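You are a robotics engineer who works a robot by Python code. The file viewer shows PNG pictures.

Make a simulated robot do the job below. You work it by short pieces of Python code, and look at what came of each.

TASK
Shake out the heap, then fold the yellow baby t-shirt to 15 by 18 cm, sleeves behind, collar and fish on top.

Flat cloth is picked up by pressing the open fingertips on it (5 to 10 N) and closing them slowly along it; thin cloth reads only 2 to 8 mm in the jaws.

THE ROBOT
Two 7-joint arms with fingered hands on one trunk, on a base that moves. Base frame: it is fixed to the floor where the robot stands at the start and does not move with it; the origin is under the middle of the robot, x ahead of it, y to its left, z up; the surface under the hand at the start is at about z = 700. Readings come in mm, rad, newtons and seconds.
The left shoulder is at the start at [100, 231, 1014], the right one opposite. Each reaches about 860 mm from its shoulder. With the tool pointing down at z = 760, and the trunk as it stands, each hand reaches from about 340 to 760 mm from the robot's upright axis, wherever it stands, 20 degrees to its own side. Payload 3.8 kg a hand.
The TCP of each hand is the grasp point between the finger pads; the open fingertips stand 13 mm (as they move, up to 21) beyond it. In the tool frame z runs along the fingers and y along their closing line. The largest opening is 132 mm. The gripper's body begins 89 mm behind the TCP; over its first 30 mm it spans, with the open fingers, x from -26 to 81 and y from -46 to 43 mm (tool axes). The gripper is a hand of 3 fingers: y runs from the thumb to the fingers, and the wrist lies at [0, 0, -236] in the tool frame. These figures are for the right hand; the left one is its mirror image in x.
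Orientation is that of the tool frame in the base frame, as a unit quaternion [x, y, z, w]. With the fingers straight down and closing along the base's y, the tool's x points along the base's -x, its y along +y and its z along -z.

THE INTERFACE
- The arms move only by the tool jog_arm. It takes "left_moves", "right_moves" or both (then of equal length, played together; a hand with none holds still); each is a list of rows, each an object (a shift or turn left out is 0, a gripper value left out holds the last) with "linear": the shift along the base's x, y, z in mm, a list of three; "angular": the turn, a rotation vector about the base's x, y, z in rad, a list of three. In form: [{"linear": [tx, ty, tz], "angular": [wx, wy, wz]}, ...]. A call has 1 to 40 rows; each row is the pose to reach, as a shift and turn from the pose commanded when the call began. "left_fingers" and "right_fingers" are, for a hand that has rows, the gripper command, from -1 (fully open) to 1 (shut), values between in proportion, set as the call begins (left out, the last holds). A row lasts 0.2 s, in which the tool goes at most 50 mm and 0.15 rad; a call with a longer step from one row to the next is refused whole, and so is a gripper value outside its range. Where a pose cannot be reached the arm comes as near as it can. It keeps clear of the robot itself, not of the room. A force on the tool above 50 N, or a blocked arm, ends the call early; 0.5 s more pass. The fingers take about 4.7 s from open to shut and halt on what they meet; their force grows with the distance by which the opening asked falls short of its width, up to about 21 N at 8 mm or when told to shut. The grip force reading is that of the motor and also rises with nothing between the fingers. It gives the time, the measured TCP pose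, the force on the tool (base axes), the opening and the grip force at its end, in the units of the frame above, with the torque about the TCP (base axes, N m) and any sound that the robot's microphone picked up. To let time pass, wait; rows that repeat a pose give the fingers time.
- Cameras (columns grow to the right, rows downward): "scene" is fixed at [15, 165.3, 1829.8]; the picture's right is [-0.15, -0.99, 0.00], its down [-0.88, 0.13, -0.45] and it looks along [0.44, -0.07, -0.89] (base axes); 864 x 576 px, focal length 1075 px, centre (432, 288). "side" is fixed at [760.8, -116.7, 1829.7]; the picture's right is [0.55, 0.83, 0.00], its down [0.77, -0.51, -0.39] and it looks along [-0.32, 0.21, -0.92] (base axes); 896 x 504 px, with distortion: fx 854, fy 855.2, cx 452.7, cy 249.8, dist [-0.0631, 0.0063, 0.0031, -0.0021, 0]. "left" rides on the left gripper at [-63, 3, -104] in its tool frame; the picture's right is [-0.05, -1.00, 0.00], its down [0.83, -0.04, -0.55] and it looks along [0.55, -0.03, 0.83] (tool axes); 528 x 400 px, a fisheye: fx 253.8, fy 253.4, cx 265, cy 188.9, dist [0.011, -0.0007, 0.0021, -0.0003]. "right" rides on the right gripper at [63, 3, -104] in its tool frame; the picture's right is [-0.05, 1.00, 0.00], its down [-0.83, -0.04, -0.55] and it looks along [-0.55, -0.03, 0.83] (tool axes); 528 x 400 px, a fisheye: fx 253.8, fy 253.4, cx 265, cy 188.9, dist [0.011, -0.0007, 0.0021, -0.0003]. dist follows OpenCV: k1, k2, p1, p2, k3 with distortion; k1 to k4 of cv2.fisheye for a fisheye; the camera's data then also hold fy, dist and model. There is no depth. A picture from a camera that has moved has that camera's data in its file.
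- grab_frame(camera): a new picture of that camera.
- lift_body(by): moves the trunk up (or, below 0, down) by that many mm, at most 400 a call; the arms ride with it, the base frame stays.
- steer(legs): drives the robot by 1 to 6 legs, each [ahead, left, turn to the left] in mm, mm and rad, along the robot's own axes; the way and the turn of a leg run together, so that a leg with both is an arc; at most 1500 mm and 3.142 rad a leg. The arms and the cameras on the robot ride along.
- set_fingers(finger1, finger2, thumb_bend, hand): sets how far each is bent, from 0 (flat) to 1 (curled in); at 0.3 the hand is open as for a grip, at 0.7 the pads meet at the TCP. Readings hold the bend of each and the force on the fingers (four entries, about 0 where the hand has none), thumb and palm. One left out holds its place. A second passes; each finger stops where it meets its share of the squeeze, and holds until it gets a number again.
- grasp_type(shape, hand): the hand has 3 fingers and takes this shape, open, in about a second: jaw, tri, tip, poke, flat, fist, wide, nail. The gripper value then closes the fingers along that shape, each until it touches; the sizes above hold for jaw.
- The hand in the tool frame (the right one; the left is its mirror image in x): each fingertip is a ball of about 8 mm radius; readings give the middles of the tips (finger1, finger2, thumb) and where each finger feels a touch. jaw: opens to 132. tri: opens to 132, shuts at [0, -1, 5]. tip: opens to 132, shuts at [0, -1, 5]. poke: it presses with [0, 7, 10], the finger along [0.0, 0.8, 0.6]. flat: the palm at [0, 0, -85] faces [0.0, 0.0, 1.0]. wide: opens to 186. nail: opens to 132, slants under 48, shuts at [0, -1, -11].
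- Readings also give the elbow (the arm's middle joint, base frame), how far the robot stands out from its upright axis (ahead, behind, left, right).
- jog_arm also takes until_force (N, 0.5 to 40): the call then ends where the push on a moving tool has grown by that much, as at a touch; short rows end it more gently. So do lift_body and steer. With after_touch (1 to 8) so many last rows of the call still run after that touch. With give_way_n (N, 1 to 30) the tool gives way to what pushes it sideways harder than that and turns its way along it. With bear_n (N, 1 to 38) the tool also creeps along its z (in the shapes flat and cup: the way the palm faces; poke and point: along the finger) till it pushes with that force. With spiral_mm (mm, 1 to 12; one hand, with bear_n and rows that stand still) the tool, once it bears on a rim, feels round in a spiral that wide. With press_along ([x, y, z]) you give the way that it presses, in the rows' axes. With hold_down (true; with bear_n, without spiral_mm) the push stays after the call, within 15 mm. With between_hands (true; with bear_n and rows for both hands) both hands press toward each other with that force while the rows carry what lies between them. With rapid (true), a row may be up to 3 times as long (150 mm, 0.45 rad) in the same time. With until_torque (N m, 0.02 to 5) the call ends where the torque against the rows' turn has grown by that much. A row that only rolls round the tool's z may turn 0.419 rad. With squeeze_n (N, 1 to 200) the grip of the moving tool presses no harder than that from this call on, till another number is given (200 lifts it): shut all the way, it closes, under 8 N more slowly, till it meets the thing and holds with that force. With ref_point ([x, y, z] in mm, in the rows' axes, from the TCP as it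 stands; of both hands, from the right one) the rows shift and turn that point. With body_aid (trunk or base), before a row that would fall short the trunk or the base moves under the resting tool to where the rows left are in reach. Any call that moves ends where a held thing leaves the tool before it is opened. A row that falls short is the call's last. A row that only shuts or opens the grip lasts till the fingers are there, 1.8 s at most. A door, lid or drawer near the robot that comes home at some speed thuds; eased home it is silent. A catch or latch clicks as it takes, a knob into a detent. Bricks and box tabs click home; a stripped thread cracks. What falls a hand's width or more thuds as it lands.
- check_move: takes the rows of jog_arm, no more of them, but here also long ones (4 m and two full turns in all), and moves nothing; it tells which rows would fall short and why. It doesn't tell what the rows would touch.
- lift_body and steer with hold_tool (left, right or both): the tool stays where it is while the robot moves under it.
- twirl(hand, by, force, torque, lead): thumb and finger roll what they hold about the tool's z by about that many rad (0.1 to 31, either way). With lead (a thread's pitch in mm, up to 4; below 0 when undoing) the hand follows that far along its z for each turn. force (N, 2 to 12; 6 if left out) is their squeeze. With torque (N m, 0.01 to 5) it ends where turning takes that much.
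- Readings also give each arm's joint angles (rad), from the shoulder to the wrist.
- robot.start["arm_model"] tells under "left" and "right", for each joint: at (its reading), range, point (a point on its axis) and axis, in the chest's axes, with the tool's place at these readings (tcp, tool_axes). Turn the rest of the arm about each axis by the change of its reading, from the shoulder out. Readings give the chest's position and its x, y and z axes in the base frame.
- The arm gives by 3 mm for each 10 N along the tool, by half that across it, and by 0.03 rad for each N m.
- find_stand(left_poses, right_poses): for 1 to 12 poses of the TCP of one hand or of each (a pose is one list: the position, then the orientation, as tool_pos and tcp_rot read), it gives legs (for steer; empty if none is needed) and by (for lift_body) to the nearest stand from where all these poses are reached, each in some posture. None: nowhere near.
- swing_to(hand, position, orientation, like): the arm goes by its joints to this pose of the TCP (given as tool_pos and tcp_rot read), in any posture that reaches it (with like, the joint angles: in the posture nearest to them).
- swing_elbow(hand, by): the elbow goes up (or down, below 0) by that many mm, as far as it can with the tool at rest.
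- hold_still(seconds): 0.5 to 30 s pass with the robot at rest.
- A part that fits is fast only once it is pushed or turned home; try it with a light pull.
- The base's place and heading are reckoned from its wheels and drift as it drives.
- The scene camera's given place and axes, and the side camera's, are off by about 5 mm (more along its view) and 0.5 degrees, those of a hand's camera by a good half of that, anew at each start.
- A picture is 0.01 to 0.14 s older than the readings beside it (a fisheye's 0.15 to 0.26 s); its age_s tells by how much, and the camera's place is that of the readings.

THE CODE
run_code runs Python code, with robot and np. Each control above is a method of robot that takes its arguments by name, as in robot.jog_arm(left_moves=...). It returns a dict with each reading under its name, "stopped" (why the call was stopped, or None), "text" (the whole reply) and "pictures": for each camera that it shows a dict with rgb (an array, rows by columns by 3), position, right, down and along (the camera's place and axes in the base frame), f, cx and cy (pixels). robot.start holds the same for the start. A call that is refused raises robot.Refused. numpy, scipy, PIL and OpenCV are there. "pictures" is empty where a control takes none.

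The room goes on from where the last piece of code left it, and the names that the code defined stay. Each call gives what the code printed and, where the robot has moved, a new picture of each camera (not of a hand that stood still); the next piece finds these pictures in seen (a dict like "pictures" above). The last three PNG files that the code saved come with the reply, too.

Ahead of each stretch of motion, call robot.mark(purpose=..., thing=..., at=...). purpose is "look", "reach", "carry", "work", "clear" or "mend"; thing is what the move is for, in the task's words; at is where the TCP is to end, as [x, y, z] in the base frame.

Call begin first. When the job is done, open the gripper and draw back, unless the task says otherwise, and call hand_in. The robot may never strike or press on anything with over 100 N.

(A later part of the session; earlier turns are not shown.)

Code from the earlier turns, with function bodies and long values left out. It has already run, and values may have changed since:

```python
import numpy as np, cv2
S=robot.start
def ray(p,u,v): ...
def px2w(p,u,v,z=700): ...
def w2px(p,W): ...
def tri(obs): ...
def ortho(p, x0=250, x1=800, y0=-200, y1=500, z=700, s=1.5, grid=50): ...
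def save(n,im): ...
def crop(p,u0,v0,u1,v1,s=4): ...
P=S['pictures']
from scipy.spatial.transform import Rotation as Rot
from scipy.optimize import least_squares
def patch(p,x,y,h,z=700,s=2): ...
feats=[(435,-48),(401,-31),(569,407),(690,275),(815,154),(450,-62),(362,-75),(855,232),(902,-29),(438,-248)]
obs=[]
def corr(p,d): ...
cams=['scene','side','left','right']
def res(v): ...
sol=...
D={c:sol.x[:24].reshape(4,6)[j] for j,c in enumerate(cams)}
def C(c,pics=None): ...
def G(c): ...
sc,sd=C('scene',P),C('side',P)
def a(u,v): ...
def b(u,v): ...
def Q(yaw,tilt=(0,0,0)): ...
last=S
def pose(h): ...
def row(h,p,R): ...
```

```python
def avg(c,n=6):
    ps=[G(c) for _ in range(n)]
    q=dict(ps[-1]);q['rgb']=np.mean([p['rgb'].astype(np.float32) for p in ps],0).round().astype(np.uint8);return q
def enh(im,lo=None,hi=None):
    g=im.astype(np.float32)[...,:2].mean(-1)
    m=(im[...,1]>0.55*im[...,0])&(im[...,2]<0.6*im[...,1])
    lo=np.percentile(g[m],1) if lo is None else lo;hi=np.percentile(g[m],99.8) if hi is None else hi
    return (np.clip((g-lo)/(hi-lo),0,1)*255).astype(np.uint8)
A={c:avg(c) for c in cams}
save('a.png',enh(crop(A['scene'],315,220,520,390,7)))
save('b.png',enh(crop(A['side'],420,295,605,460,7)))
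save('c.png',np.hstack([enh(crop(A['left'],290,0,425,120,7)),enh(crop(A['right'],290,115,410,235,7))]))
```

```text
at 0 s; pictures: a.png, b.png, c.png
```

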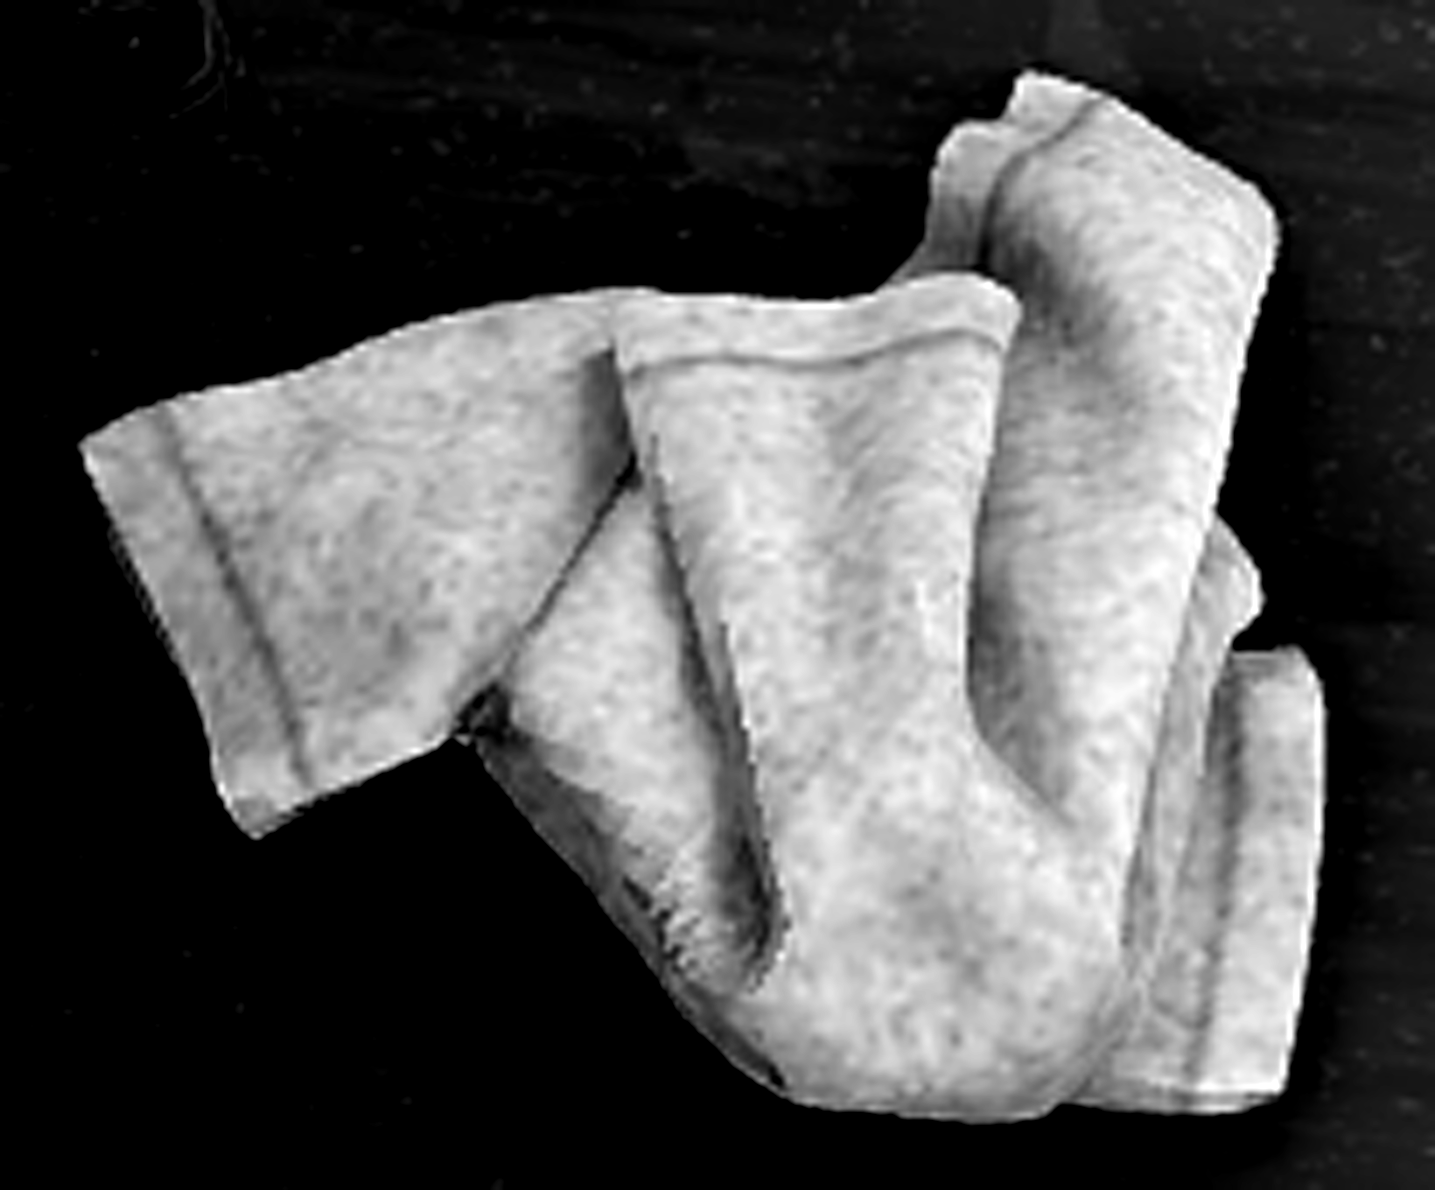

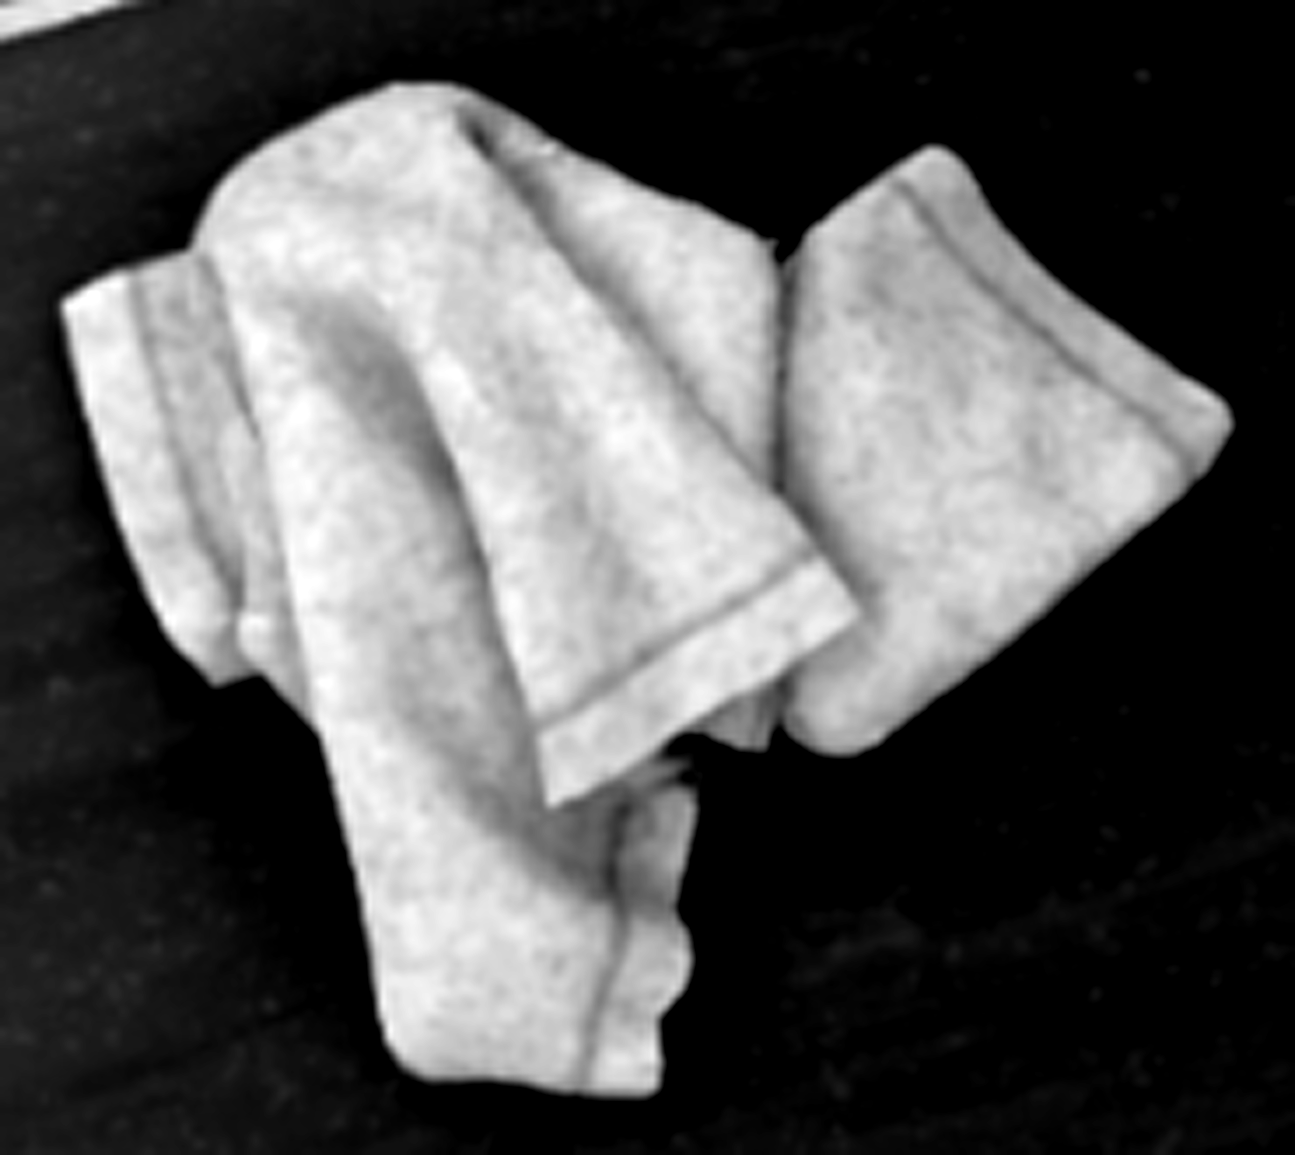

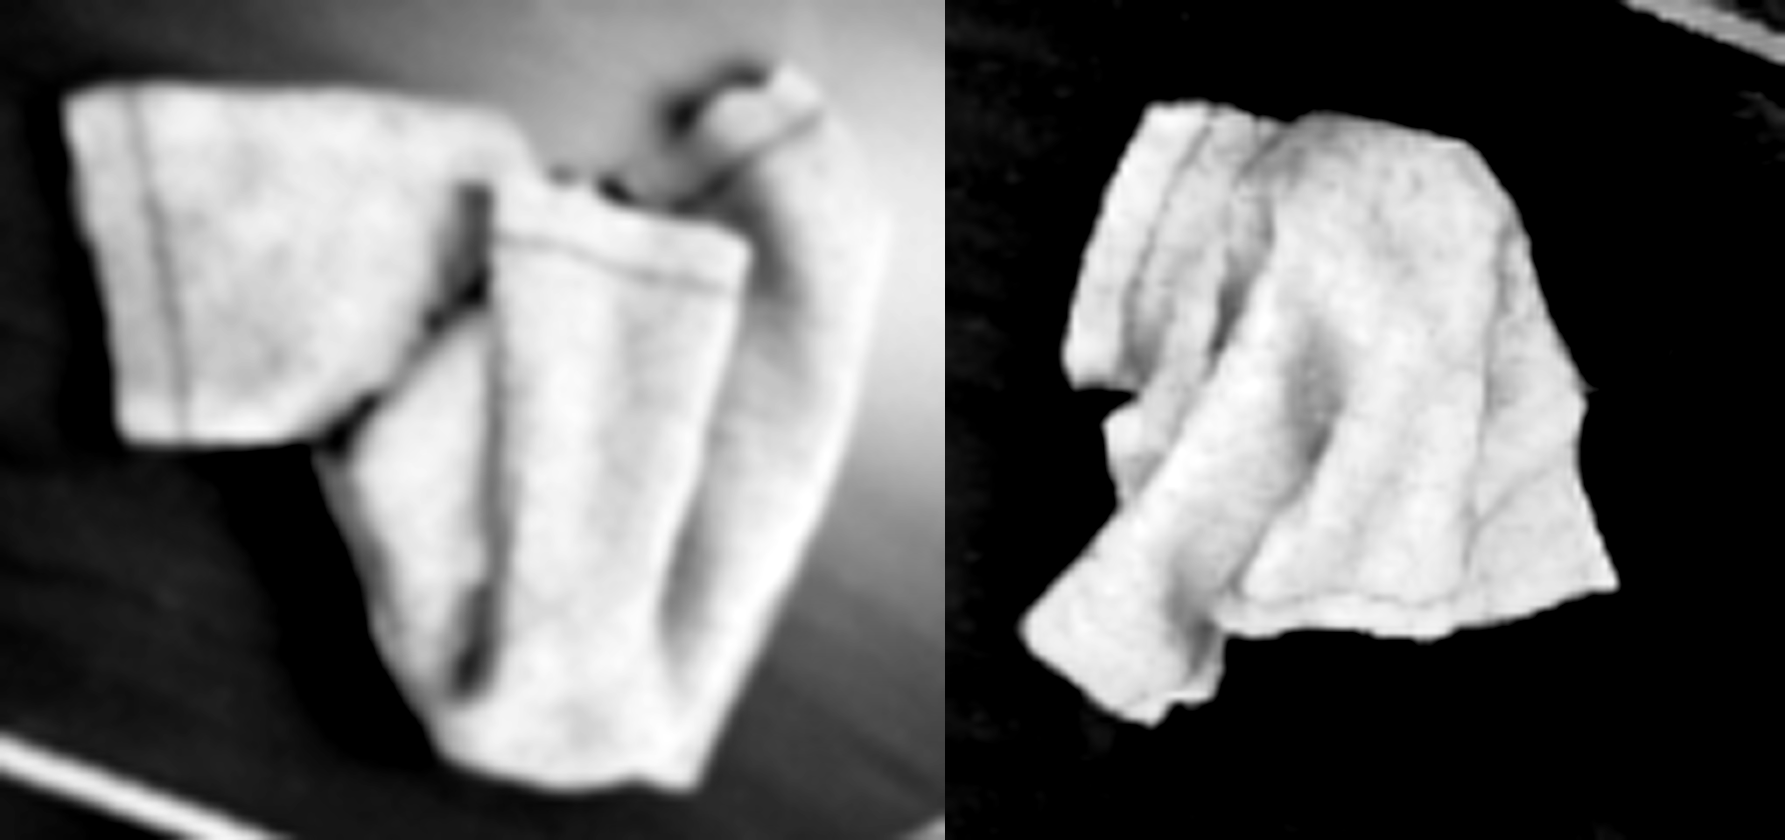

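```python
from scipy.spatial.transform import Slerp
from scipy.interpolate import CubicSpline, PchipInterpolator
def gv(w): return float(np.clip(1-2*w/132,-1,1))
def path(h,wps,n,ease=True):
    # wps: list of (pos,Rot or None); smooth curve from the present pose
    p0,R0=pose(h)
    Ps=[p0]+[np.array(w[0],float) for w in wps];Rs=[R0]
    for w in wps: Rs.append(w[1] if w[1] is not None else Rs[-1])
    d=[max(np.linalg.norm(Ps[i+1]-Ps[i]),300*(Rs[i+1]*Rs[i].inv()).magnitude(),1e-3) for i in range(len(wps))]
    s=np.r_[0,np.cumsum(d)];s/=s[-1]
    t=np.arange(1,n+1)/n
    if ease: t=0.5*t+0.5*(0.5-0.5*np.cos(np.pi*t))
    t=np.clip(t,0,1)
    pp=PchipInterpolator(s,np.array(Ps))(t);rr=Slerp(s,Rot.concatenate(Rs))(t)
    return [row(h,pp[i],rr[i]) for i in range(n)]
def show(r,hands=('left','right')):
    print('t',r['t'],'stopped',r['stopped'])
    for h in hands:
        print(h,r[h+'_tool_pos'],'F',r[h+'_ft_force'],'w',r[h+'_gripper_width'],'gf',r[h+'_finger_force'],'tips',r[h+'_fingertips'],'ff',r[h+'_finger forces'],'q',r[h+'_joint angles'],'elb',r[h+'_elbow'])
def jog(verbose=True,**k):
    global last
    last=robot.jog_arm(**k)
    if verbose: show(last)
    return last
robot.mark(purpose='reach',thing='both sleeves of the yellow t-shirt',at=[565,184,775])
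L=path('left',[([565,184,775],Q(103))],18);Rr=path('right',[([495,30,775],Q(78.5))],18)
print(robot.check_move(left_moves=L,right_moves=Rr)['text'])
jog(left_moves=L,right_moves=Rr,left_fingers=gv(42),right_fingers=gv(42))
print(last['text'])
A={c:avg(c,4) for c in('left','right')}
save('a.png',crop(A['left'],100,0,430,300,4));save('b.png',crop(A['right'],100,0,430,300,4))
```

```text
every row is in reach
left fingertips at the last pose, as now bent (base frame): [[490.0, 179.0, 770.0], [496.0, 156.0, 770.0], [638.0, 201.0, 771.0]]
right fingertips at the last pose, as now bent (base frame): [[420.0, 33.0, 770.0], [425.0, 57.0, 770.0], [568.0, 15.0, 771.0]]
t 4.1 stopped None
left [565.2, 183.8, 774.7] F [-0.1, 0.1, -0.1] w 41.8 gf 0.2 tips [[-11.6, 27.9, 5.0], [12.0, 29.8, 4.9], [-0.2, -29.9, 3.8]] ff [0.0, 0.0, 0.1, 0.0, 0.0, 0.0] q [2.421, 1.103, -1.967, 1.648, -1.218, 1.182, 1.131] elb [369.2, 384.0, 1115.0]
right [494.8, 30.1, 774.6] F [0.3, 0.1, 0.0] w 41.3 gf 0.1 tips [[11.5, 28.7, 4.3], [-12.1, 29.9, 5.7], [-0.5, -29.5, 3.8]] ff [0.0, 0.0, 0.0, 0.1, 0.0, 0.0] q [2.168, 0.648, -1.417, 1.607, 1.662, -1.489, -1.51] elb [423.9, -259.1, 1032.8]
t: 4.1
left_tool_pos: [565.2, 183.8, 774.7]
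left_tcp_rot: [0.784, -0.621, 0.0, -0.003]
left_ft_force: [-0.1, 0.1, -0.1]
left_moment: [-0.01, -0.03, 0.0]
left_gripper_width: 41.8
left_finger_force: 0.2
left_shape: jaw
left_bend: [0.58, 0.58, 0.57]
left_finger forces: [0.0, 0.0, 0.1, 0.0, 0.0, 0.0]
left_fingertips: [[-11.6, 27.9, 5.0], [12.0, 29.8, 4.9], [-0.2, -29.9, 3.8]]
left_joint angles: [2.421, 1.103, -1.967, 1.648, -1.218, 1.182, 1.131]
left_elbow: [369.2, 384.0, 1115.0]
right_tool_pos: [494.8, 30.1, 774.6]
right_tcp_rot: [-0.632, 0.775, 0.0, -0.002]
right_ft_force: [0.3, 0.1, 0.0]
right_moment: [-0.02, 0.05, 0.0]
right_gripper_width: 41.3
right_finger_force: 0.1
right_shape: jaw
right_bend: [0.57, 0.57, 0.57]
right_finger forces: [0.0, 0.0, 0.0, 0.1, 0.0, 0.0]
right_fingertips: [[11.5, 28.7, 4.3], [-12.1, 29.9, 5.7], [-0.5, -29.5, 3.8]]
right_joint angles: [2.168, 0.648, -1.417, 1.607, 1.662, -1.489, -1.51]
right_elbow: [423.9, -259.1, 1032.8]
left joints allow a turn about the tool's z of: [4.189, -2.094]
right joints allow a turn about the tool's z of: [4.538, -1.396]
trunk travel left (down, up): [-296.0, 186.0]
robot x, y, heading: [-2.6, 0.5, 0.001]
stands out: [640.0, 290.0, 460.0, 320.0]
chest position: [55.2, 0.1, 1000.4]
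chest axes: [[0.8426, 0.0, -0.5386], [0.0, 1.0, 0.0], [0.5386, 0.0, 0.8426]]
at 4 s; pictures: scene, right, left, side, a.png, b.png
```

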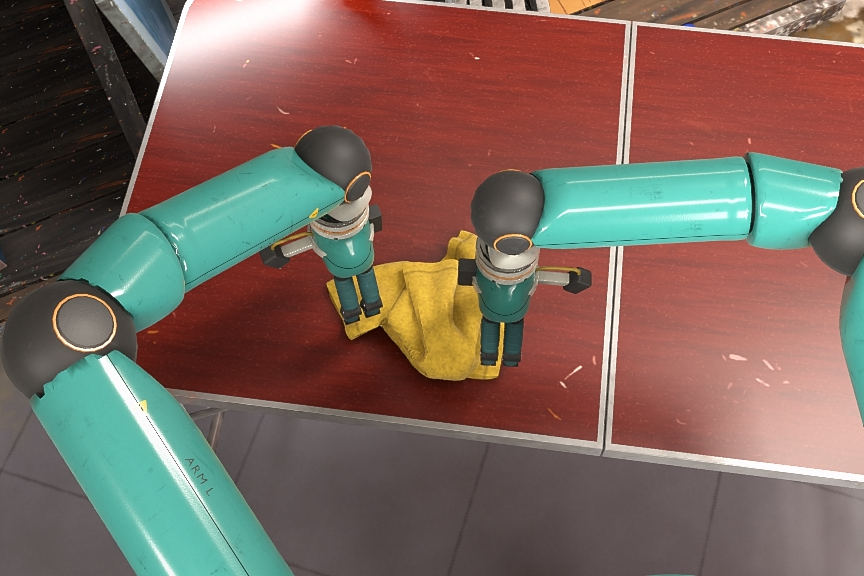

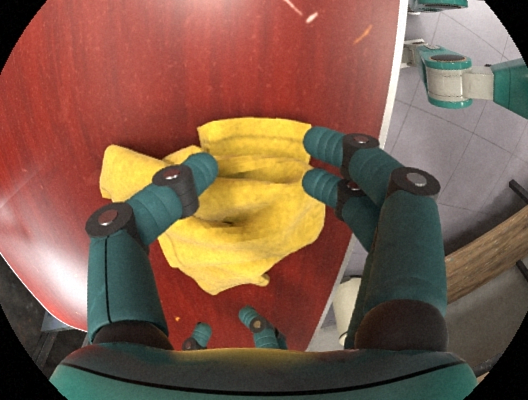

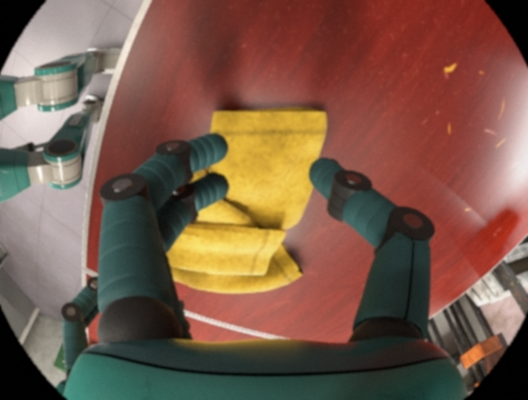

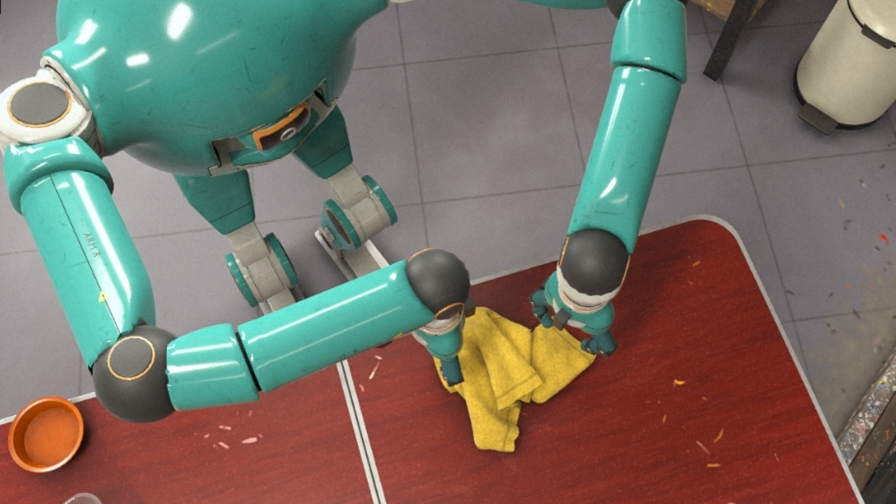

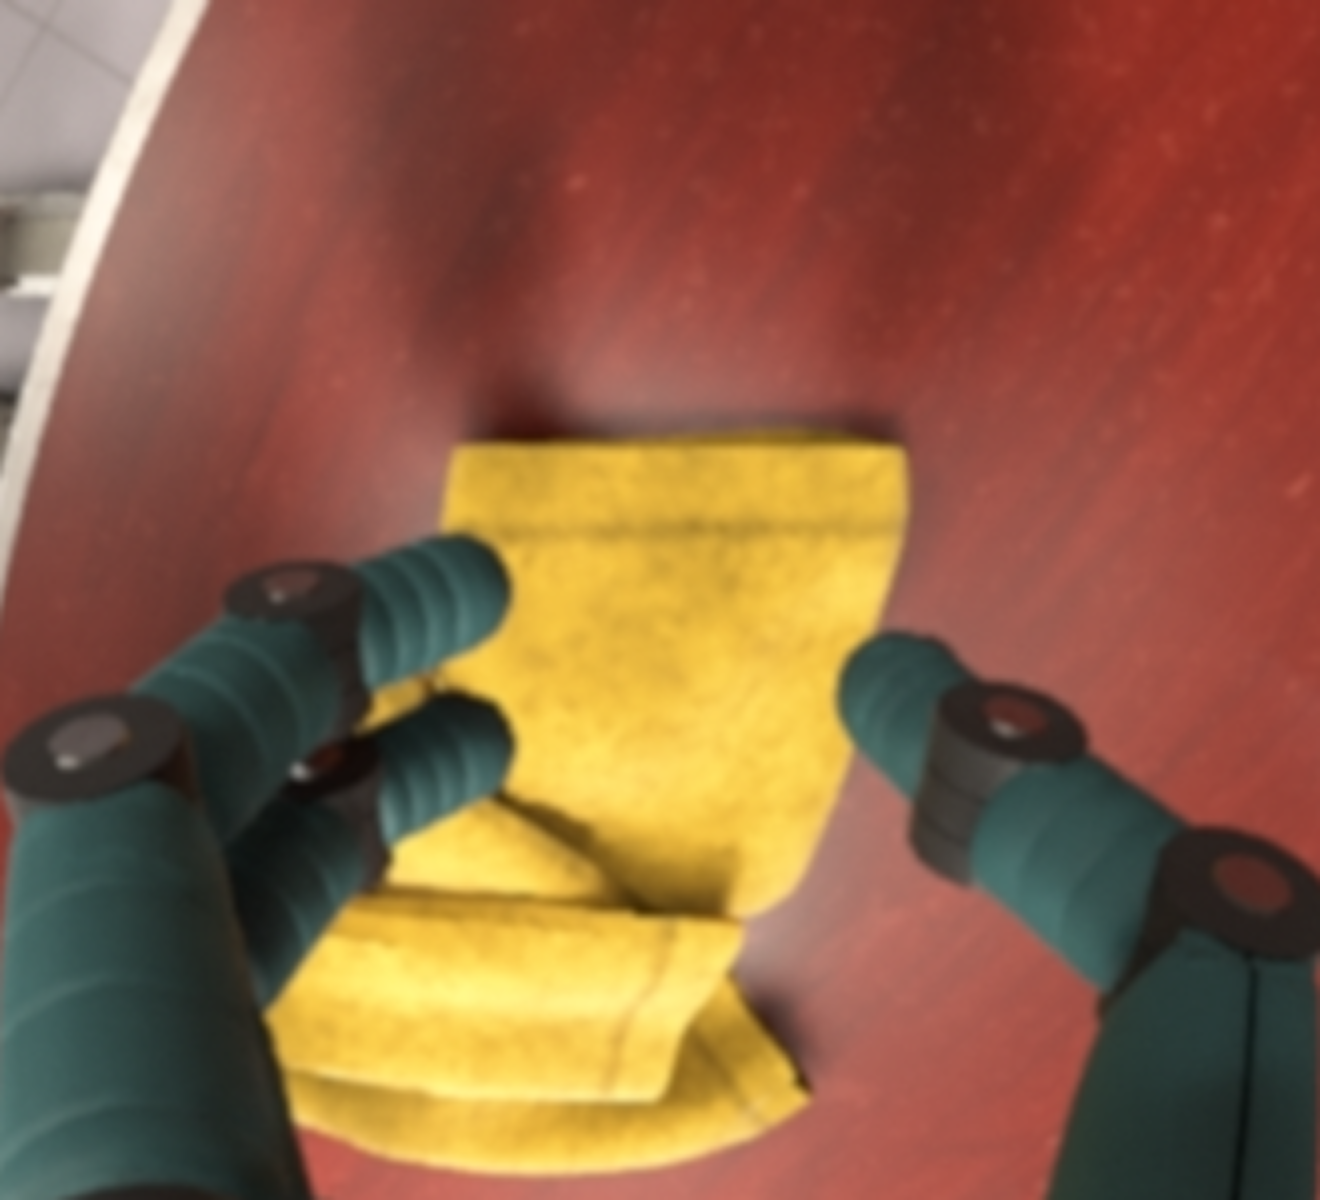

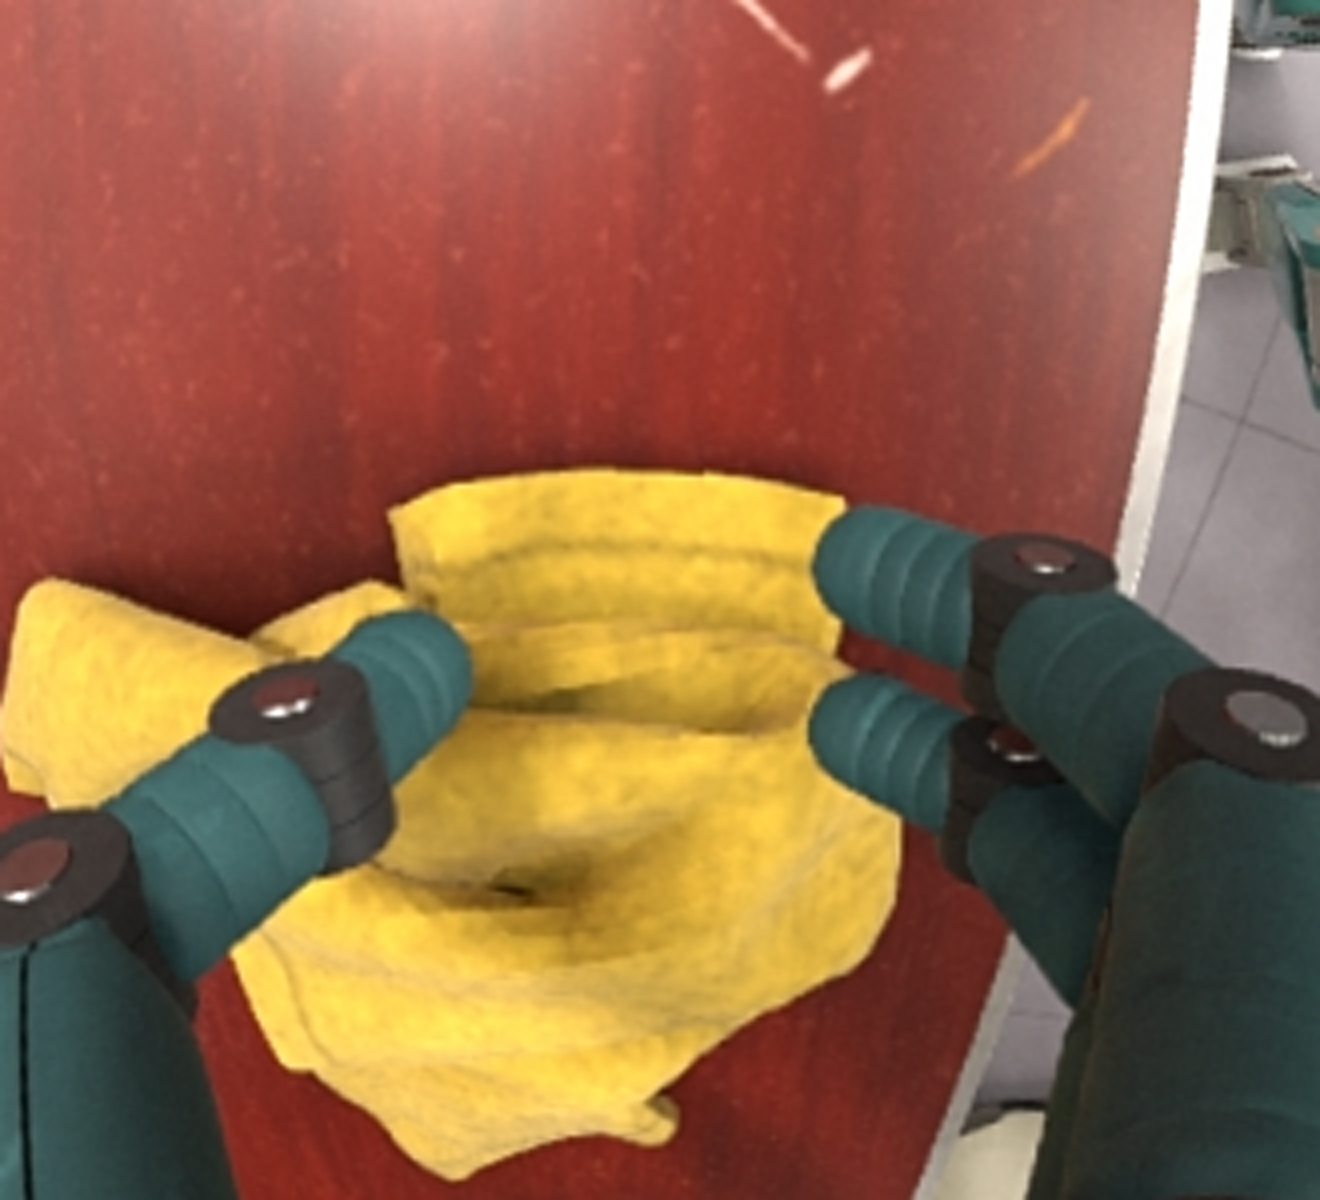

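```python
def mk(im,pts,x1,y1,s,col=(0,0,255),r=8):
    for x,y in pts: cv2.circle(im,(int((y1-y)*s),int((x1-x)*s)),int(r*s),col,1)
    return im
def tips(p,R,w,h):
    return [(np.array(p)+R.apply(t))[:2] for t in([12,w/2+8,5],[-12,w/2+8,5],[0,-w/2-8,5])]
a1=mk(ortho(A['left'],490,650,100,240,706,5,20),tips([572,186,0],Q(103),42,'left'),650,240,5)
a2=mk(ortho(A['right'],420,580,-30,110,706,5,20),tips([494,30,0],Q(78.5),42,'right'),580,110,5)
save('a.png',np.hstack([a1,a2]))
```

```text
at 4 s; pictures: a.png
```

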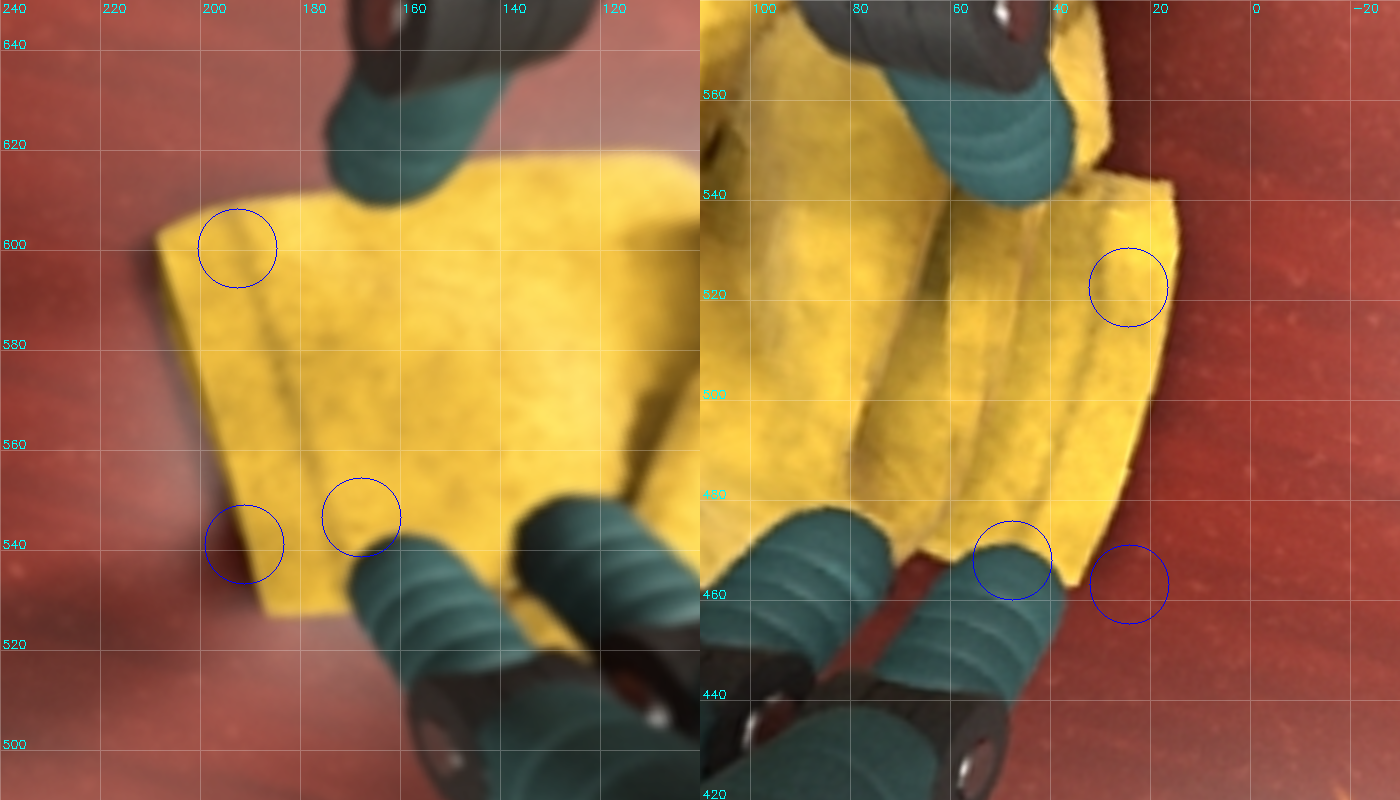

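```python
ims=[]
for h in('left','right'):
    p,R=pose(h);im=crop(A[h],150,100,380,240,4)
    for t in last[h+'_fingertips']:
        W=p+R.apply(t);uv=w2px(A[h],W)[0];d=np.linalg.norm(W-A[h]['position'])
        cv2.circle(im,(int((uv[0]-150+.375)*4),int((uv[1]-100+.375)*4)),int(8/d*253.8*4),(255,0,255),1)
    ims.append(im)
save('a.png',np.vstack(ims))
ims=[]
for c,(u0,v0,u1,v1) in (('scene',(320,240,560,390)),('side',(400,270,640,420))):
    q=avg(c,3);im=crop(q,u0,v0,u1,v1,5)
    for h in('left','right'):
        p,R=pose(h)
        for t in last[h+'_fingertips']:
            W=p+R.apply(t);uv=w2px(q,W)[0];d=np.linalg.norm(W-q['position'])
            cv2.circle(im,(int((uv[0]-u0+.4)*5),int((uv[1]-v0+.4)*5)),int(8/d*q['f']*5),(255,0,255),1)
    ims.append(im)
save('b.png',np.vstack(ims))
```

```text
at 4 s; pictures: a.png, b.png
```

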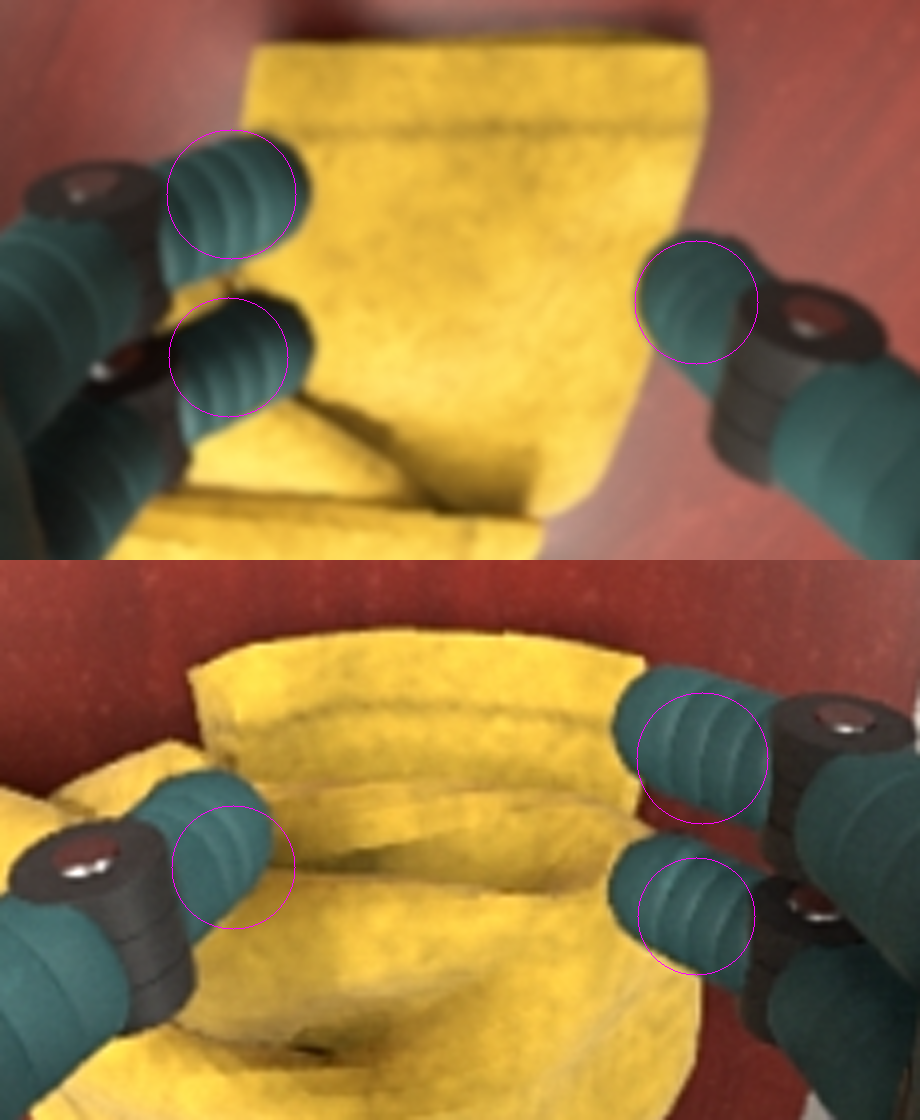

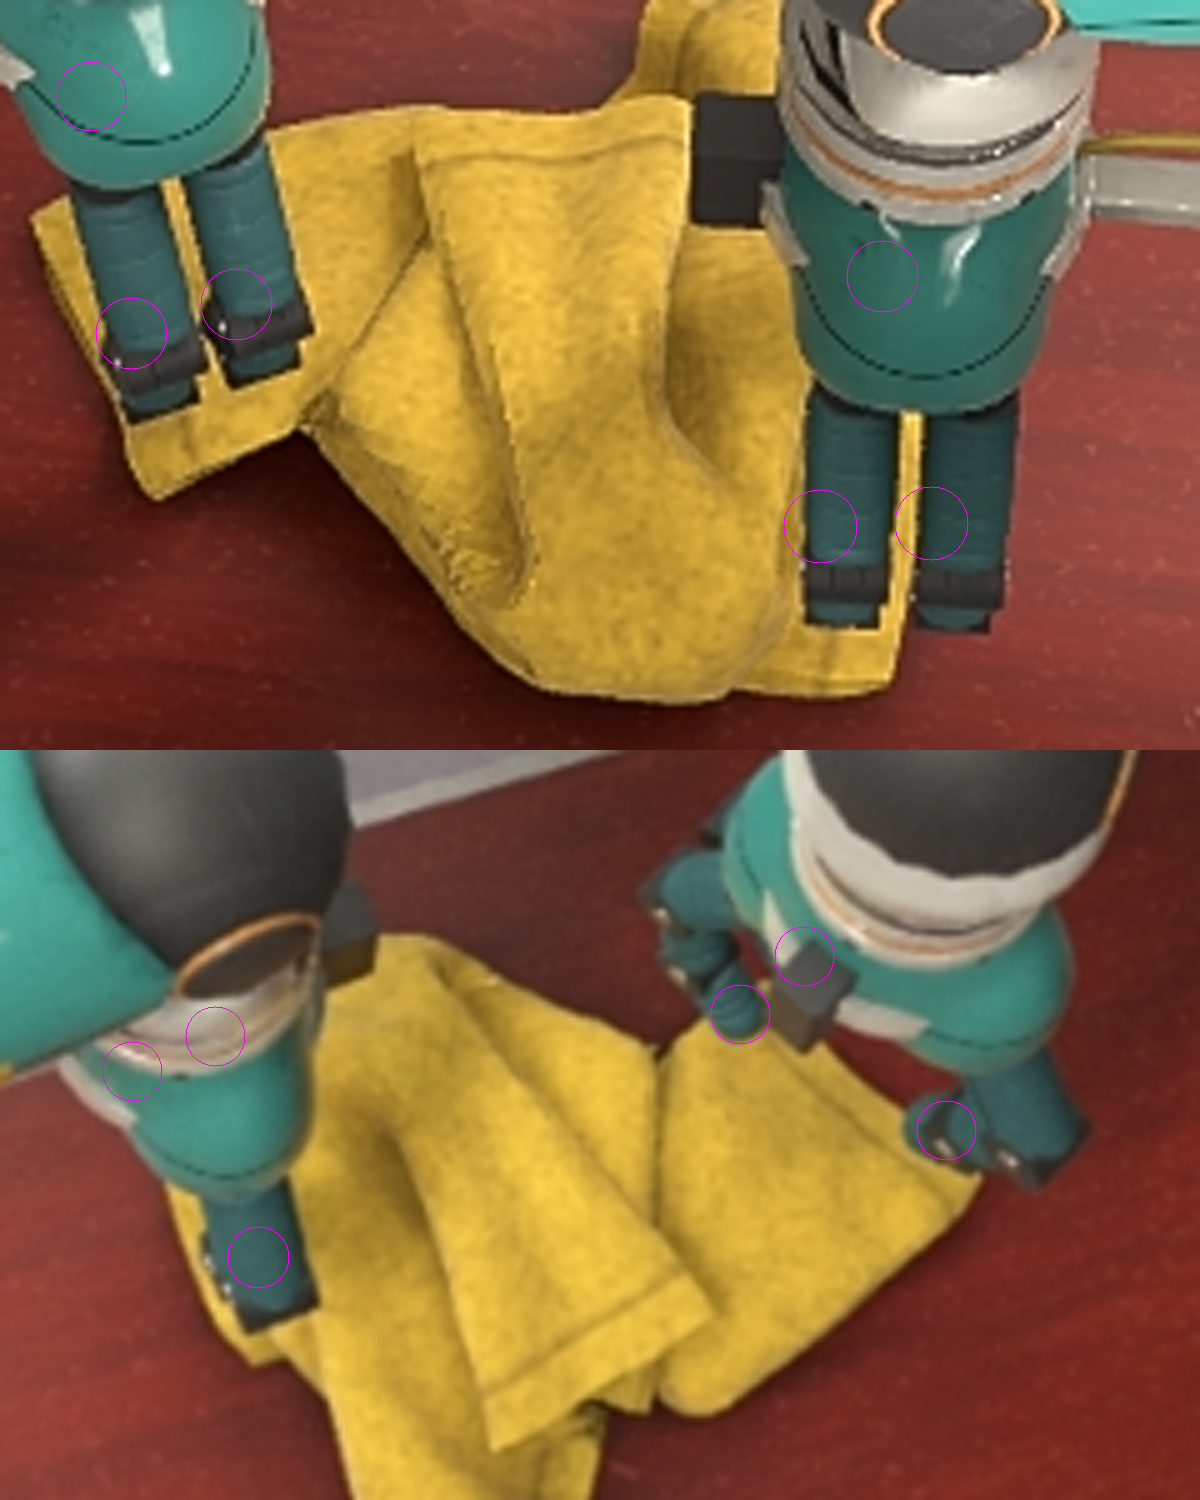

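```python
Z={'linear':[0,0,0],'angular':[0,0,0]}
robot.mark(purpose='reach',thing='both sleeves of the yellow t-shirt',at=[572,182,717])
jog(left_moves=path('left',[([572,182,724],Q(106))],5),right_moves=path('right',[([500,35,724],Q(77))],5))
jog(left_moves=[Z]*5,right_moves=[Z]*5,bear_n=7)
print(last['text'][:300])
```

```text
t 5.5 stopped None
left [571.7, 182.0, 724.2] F [-0.3, 0.1, 0.5] w 41.8 gf 0.0 tips [[-12.4, 28.5, 4.8], [12.0, 29.8, 4.9], [-0.2, -29.9, 3.8]] ff [0.1, 0.0, 0.0, 0.1, 0.1, 0.0] q [2.321, 1.052, -1.976, 1.597, -1.255, 1.098, 1.164] elb [382.0, 376.2, 1087.1]
right [500.0, 34.7, 723.9] F [0.4, -0.1, 0.1] w 41.3 gf 0.1 tips [[11.5, 28.7, 4.3], [-12.1, 29.9, 5.7], [-0.5, -29.5, 3.8]] ff [0.0, 0.0, 0.0, 0.1, 0.0, 0.0] q [2.089, 0.607, -1.456, 1.576, 1.573, -1.421, -1.494] elb [425.9, -253.2, 1002.9]
t 7.0 stopped None
left [571.4, 181.7, 720.7] F [-0.2, 0.4, 7.4] w 42.5 gf 0.1 tips [[-12.4, 28.5, 4.8], [12.0, 29.8, 4.9], [-0.2, -29.9, 3.8]] ff [0.1, 0.0, 0.0, 0.0, 0.0, 0.0] q [2.311, 1.051, -1.974, 1.592, -1.255, 1.091, 1.159] elb [383.1, 376.0, 1085.2]
right [499.7, 34.8, 720.0] F [0.0, -1.1, 6.6] w 41.8 gf 0.1 tips [[11.5, 28.7, 4.3], [-12.1, 29.9, 5.7], [-0.5, -29.5, 3.8]] ff [0.0, 0.1, 0.0, 0.1, 0.0, 0.0] q [2.08, 0.604, -1.456, 1.573, 1.564, -1.415, -1.496] elb [426.0, -253.0, 999.9]
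t: 7.0
left_tool_pos: [571.4, 181.7, 720.7]
left_tcp_rot: [0.796, -0.605, 0.001, 0.005]
left_ft_force: [-0.2, 0.4, 7.4]
left_mean force: [-0.36, 0.43, 4.47]
left_moment: [-0.12, 0.18, -0.02]
left_gripper_width: 42.5
left_finger_force: 0.1
left_shape: jaw
left_bend: [0.58, 0.58, 0.57]
left_finger for
at 7 s; pictures: scene, right, left, side
```

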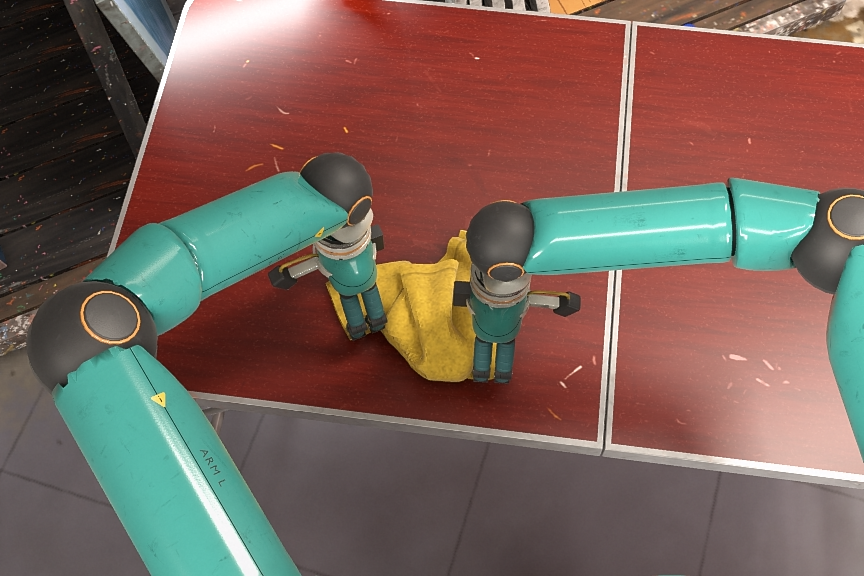

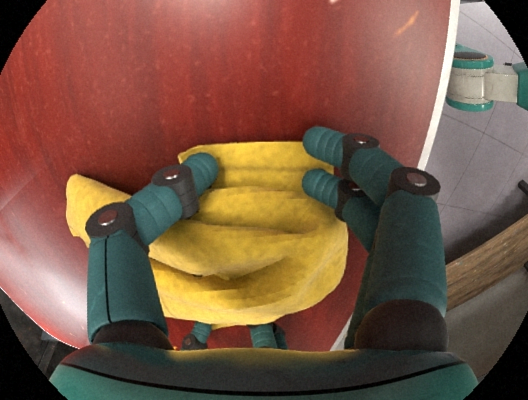

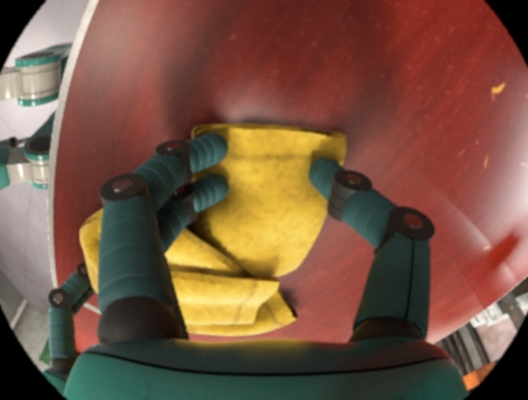

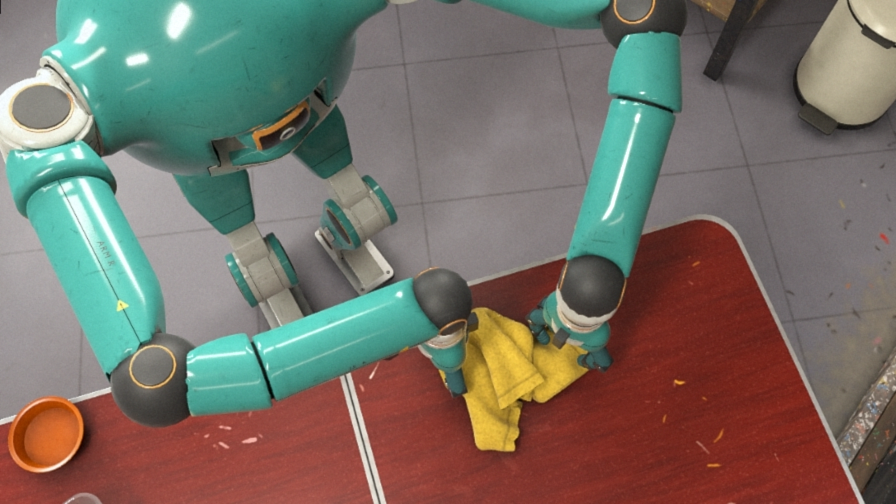

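```python
jog(left_moves=[Z]*10,right_moves=[Z]*10,bear_n=7,left_fingers=1,right_fingers=1)
A={c:avg(c,2) for c in('left','right')}
save('a.png',np.hstack([crop(A['left'],150,70,380,300,4),crop(A['right'],150,70,380,300,4)]))
```

```text
t 12.2 stopped None
left [571.7, 181.3, 720.5] F [-1.3, -0.3, 6.8] w 0.0 gf 21.1 tips [[-11.9, 7.0, 6.1], [11.4, 8.9, 3.9], [0.2, -6.2, 3.6]] ff [0.1, 0.0, 0.0, 0.0, 0.0, 0.0] q [2.311, 1.051, -1.974, 1.593, -1.26, 1.089, 1.164] elb [383.1, 376.0, 1085.2]
right [500.0, 35.4, 720.4] F [0.2, -1.3, 7.7] w 0.0 gf 20.9 tips [[12.0, 2.1, 6.2], [-12.0, 5.1, 4.3], [-0.1, -8.2, 4.8]] ff [0.0, 0.0, 0.0, 0.0, 0.0, 0.0] q [2.079, 0.602, -1.454, 1.573, 1.56, -1.415, -1.494] elb [426.2, -252.2, 1000.1]
at 12 s; pictures: scene, right, left, side, a.png
```

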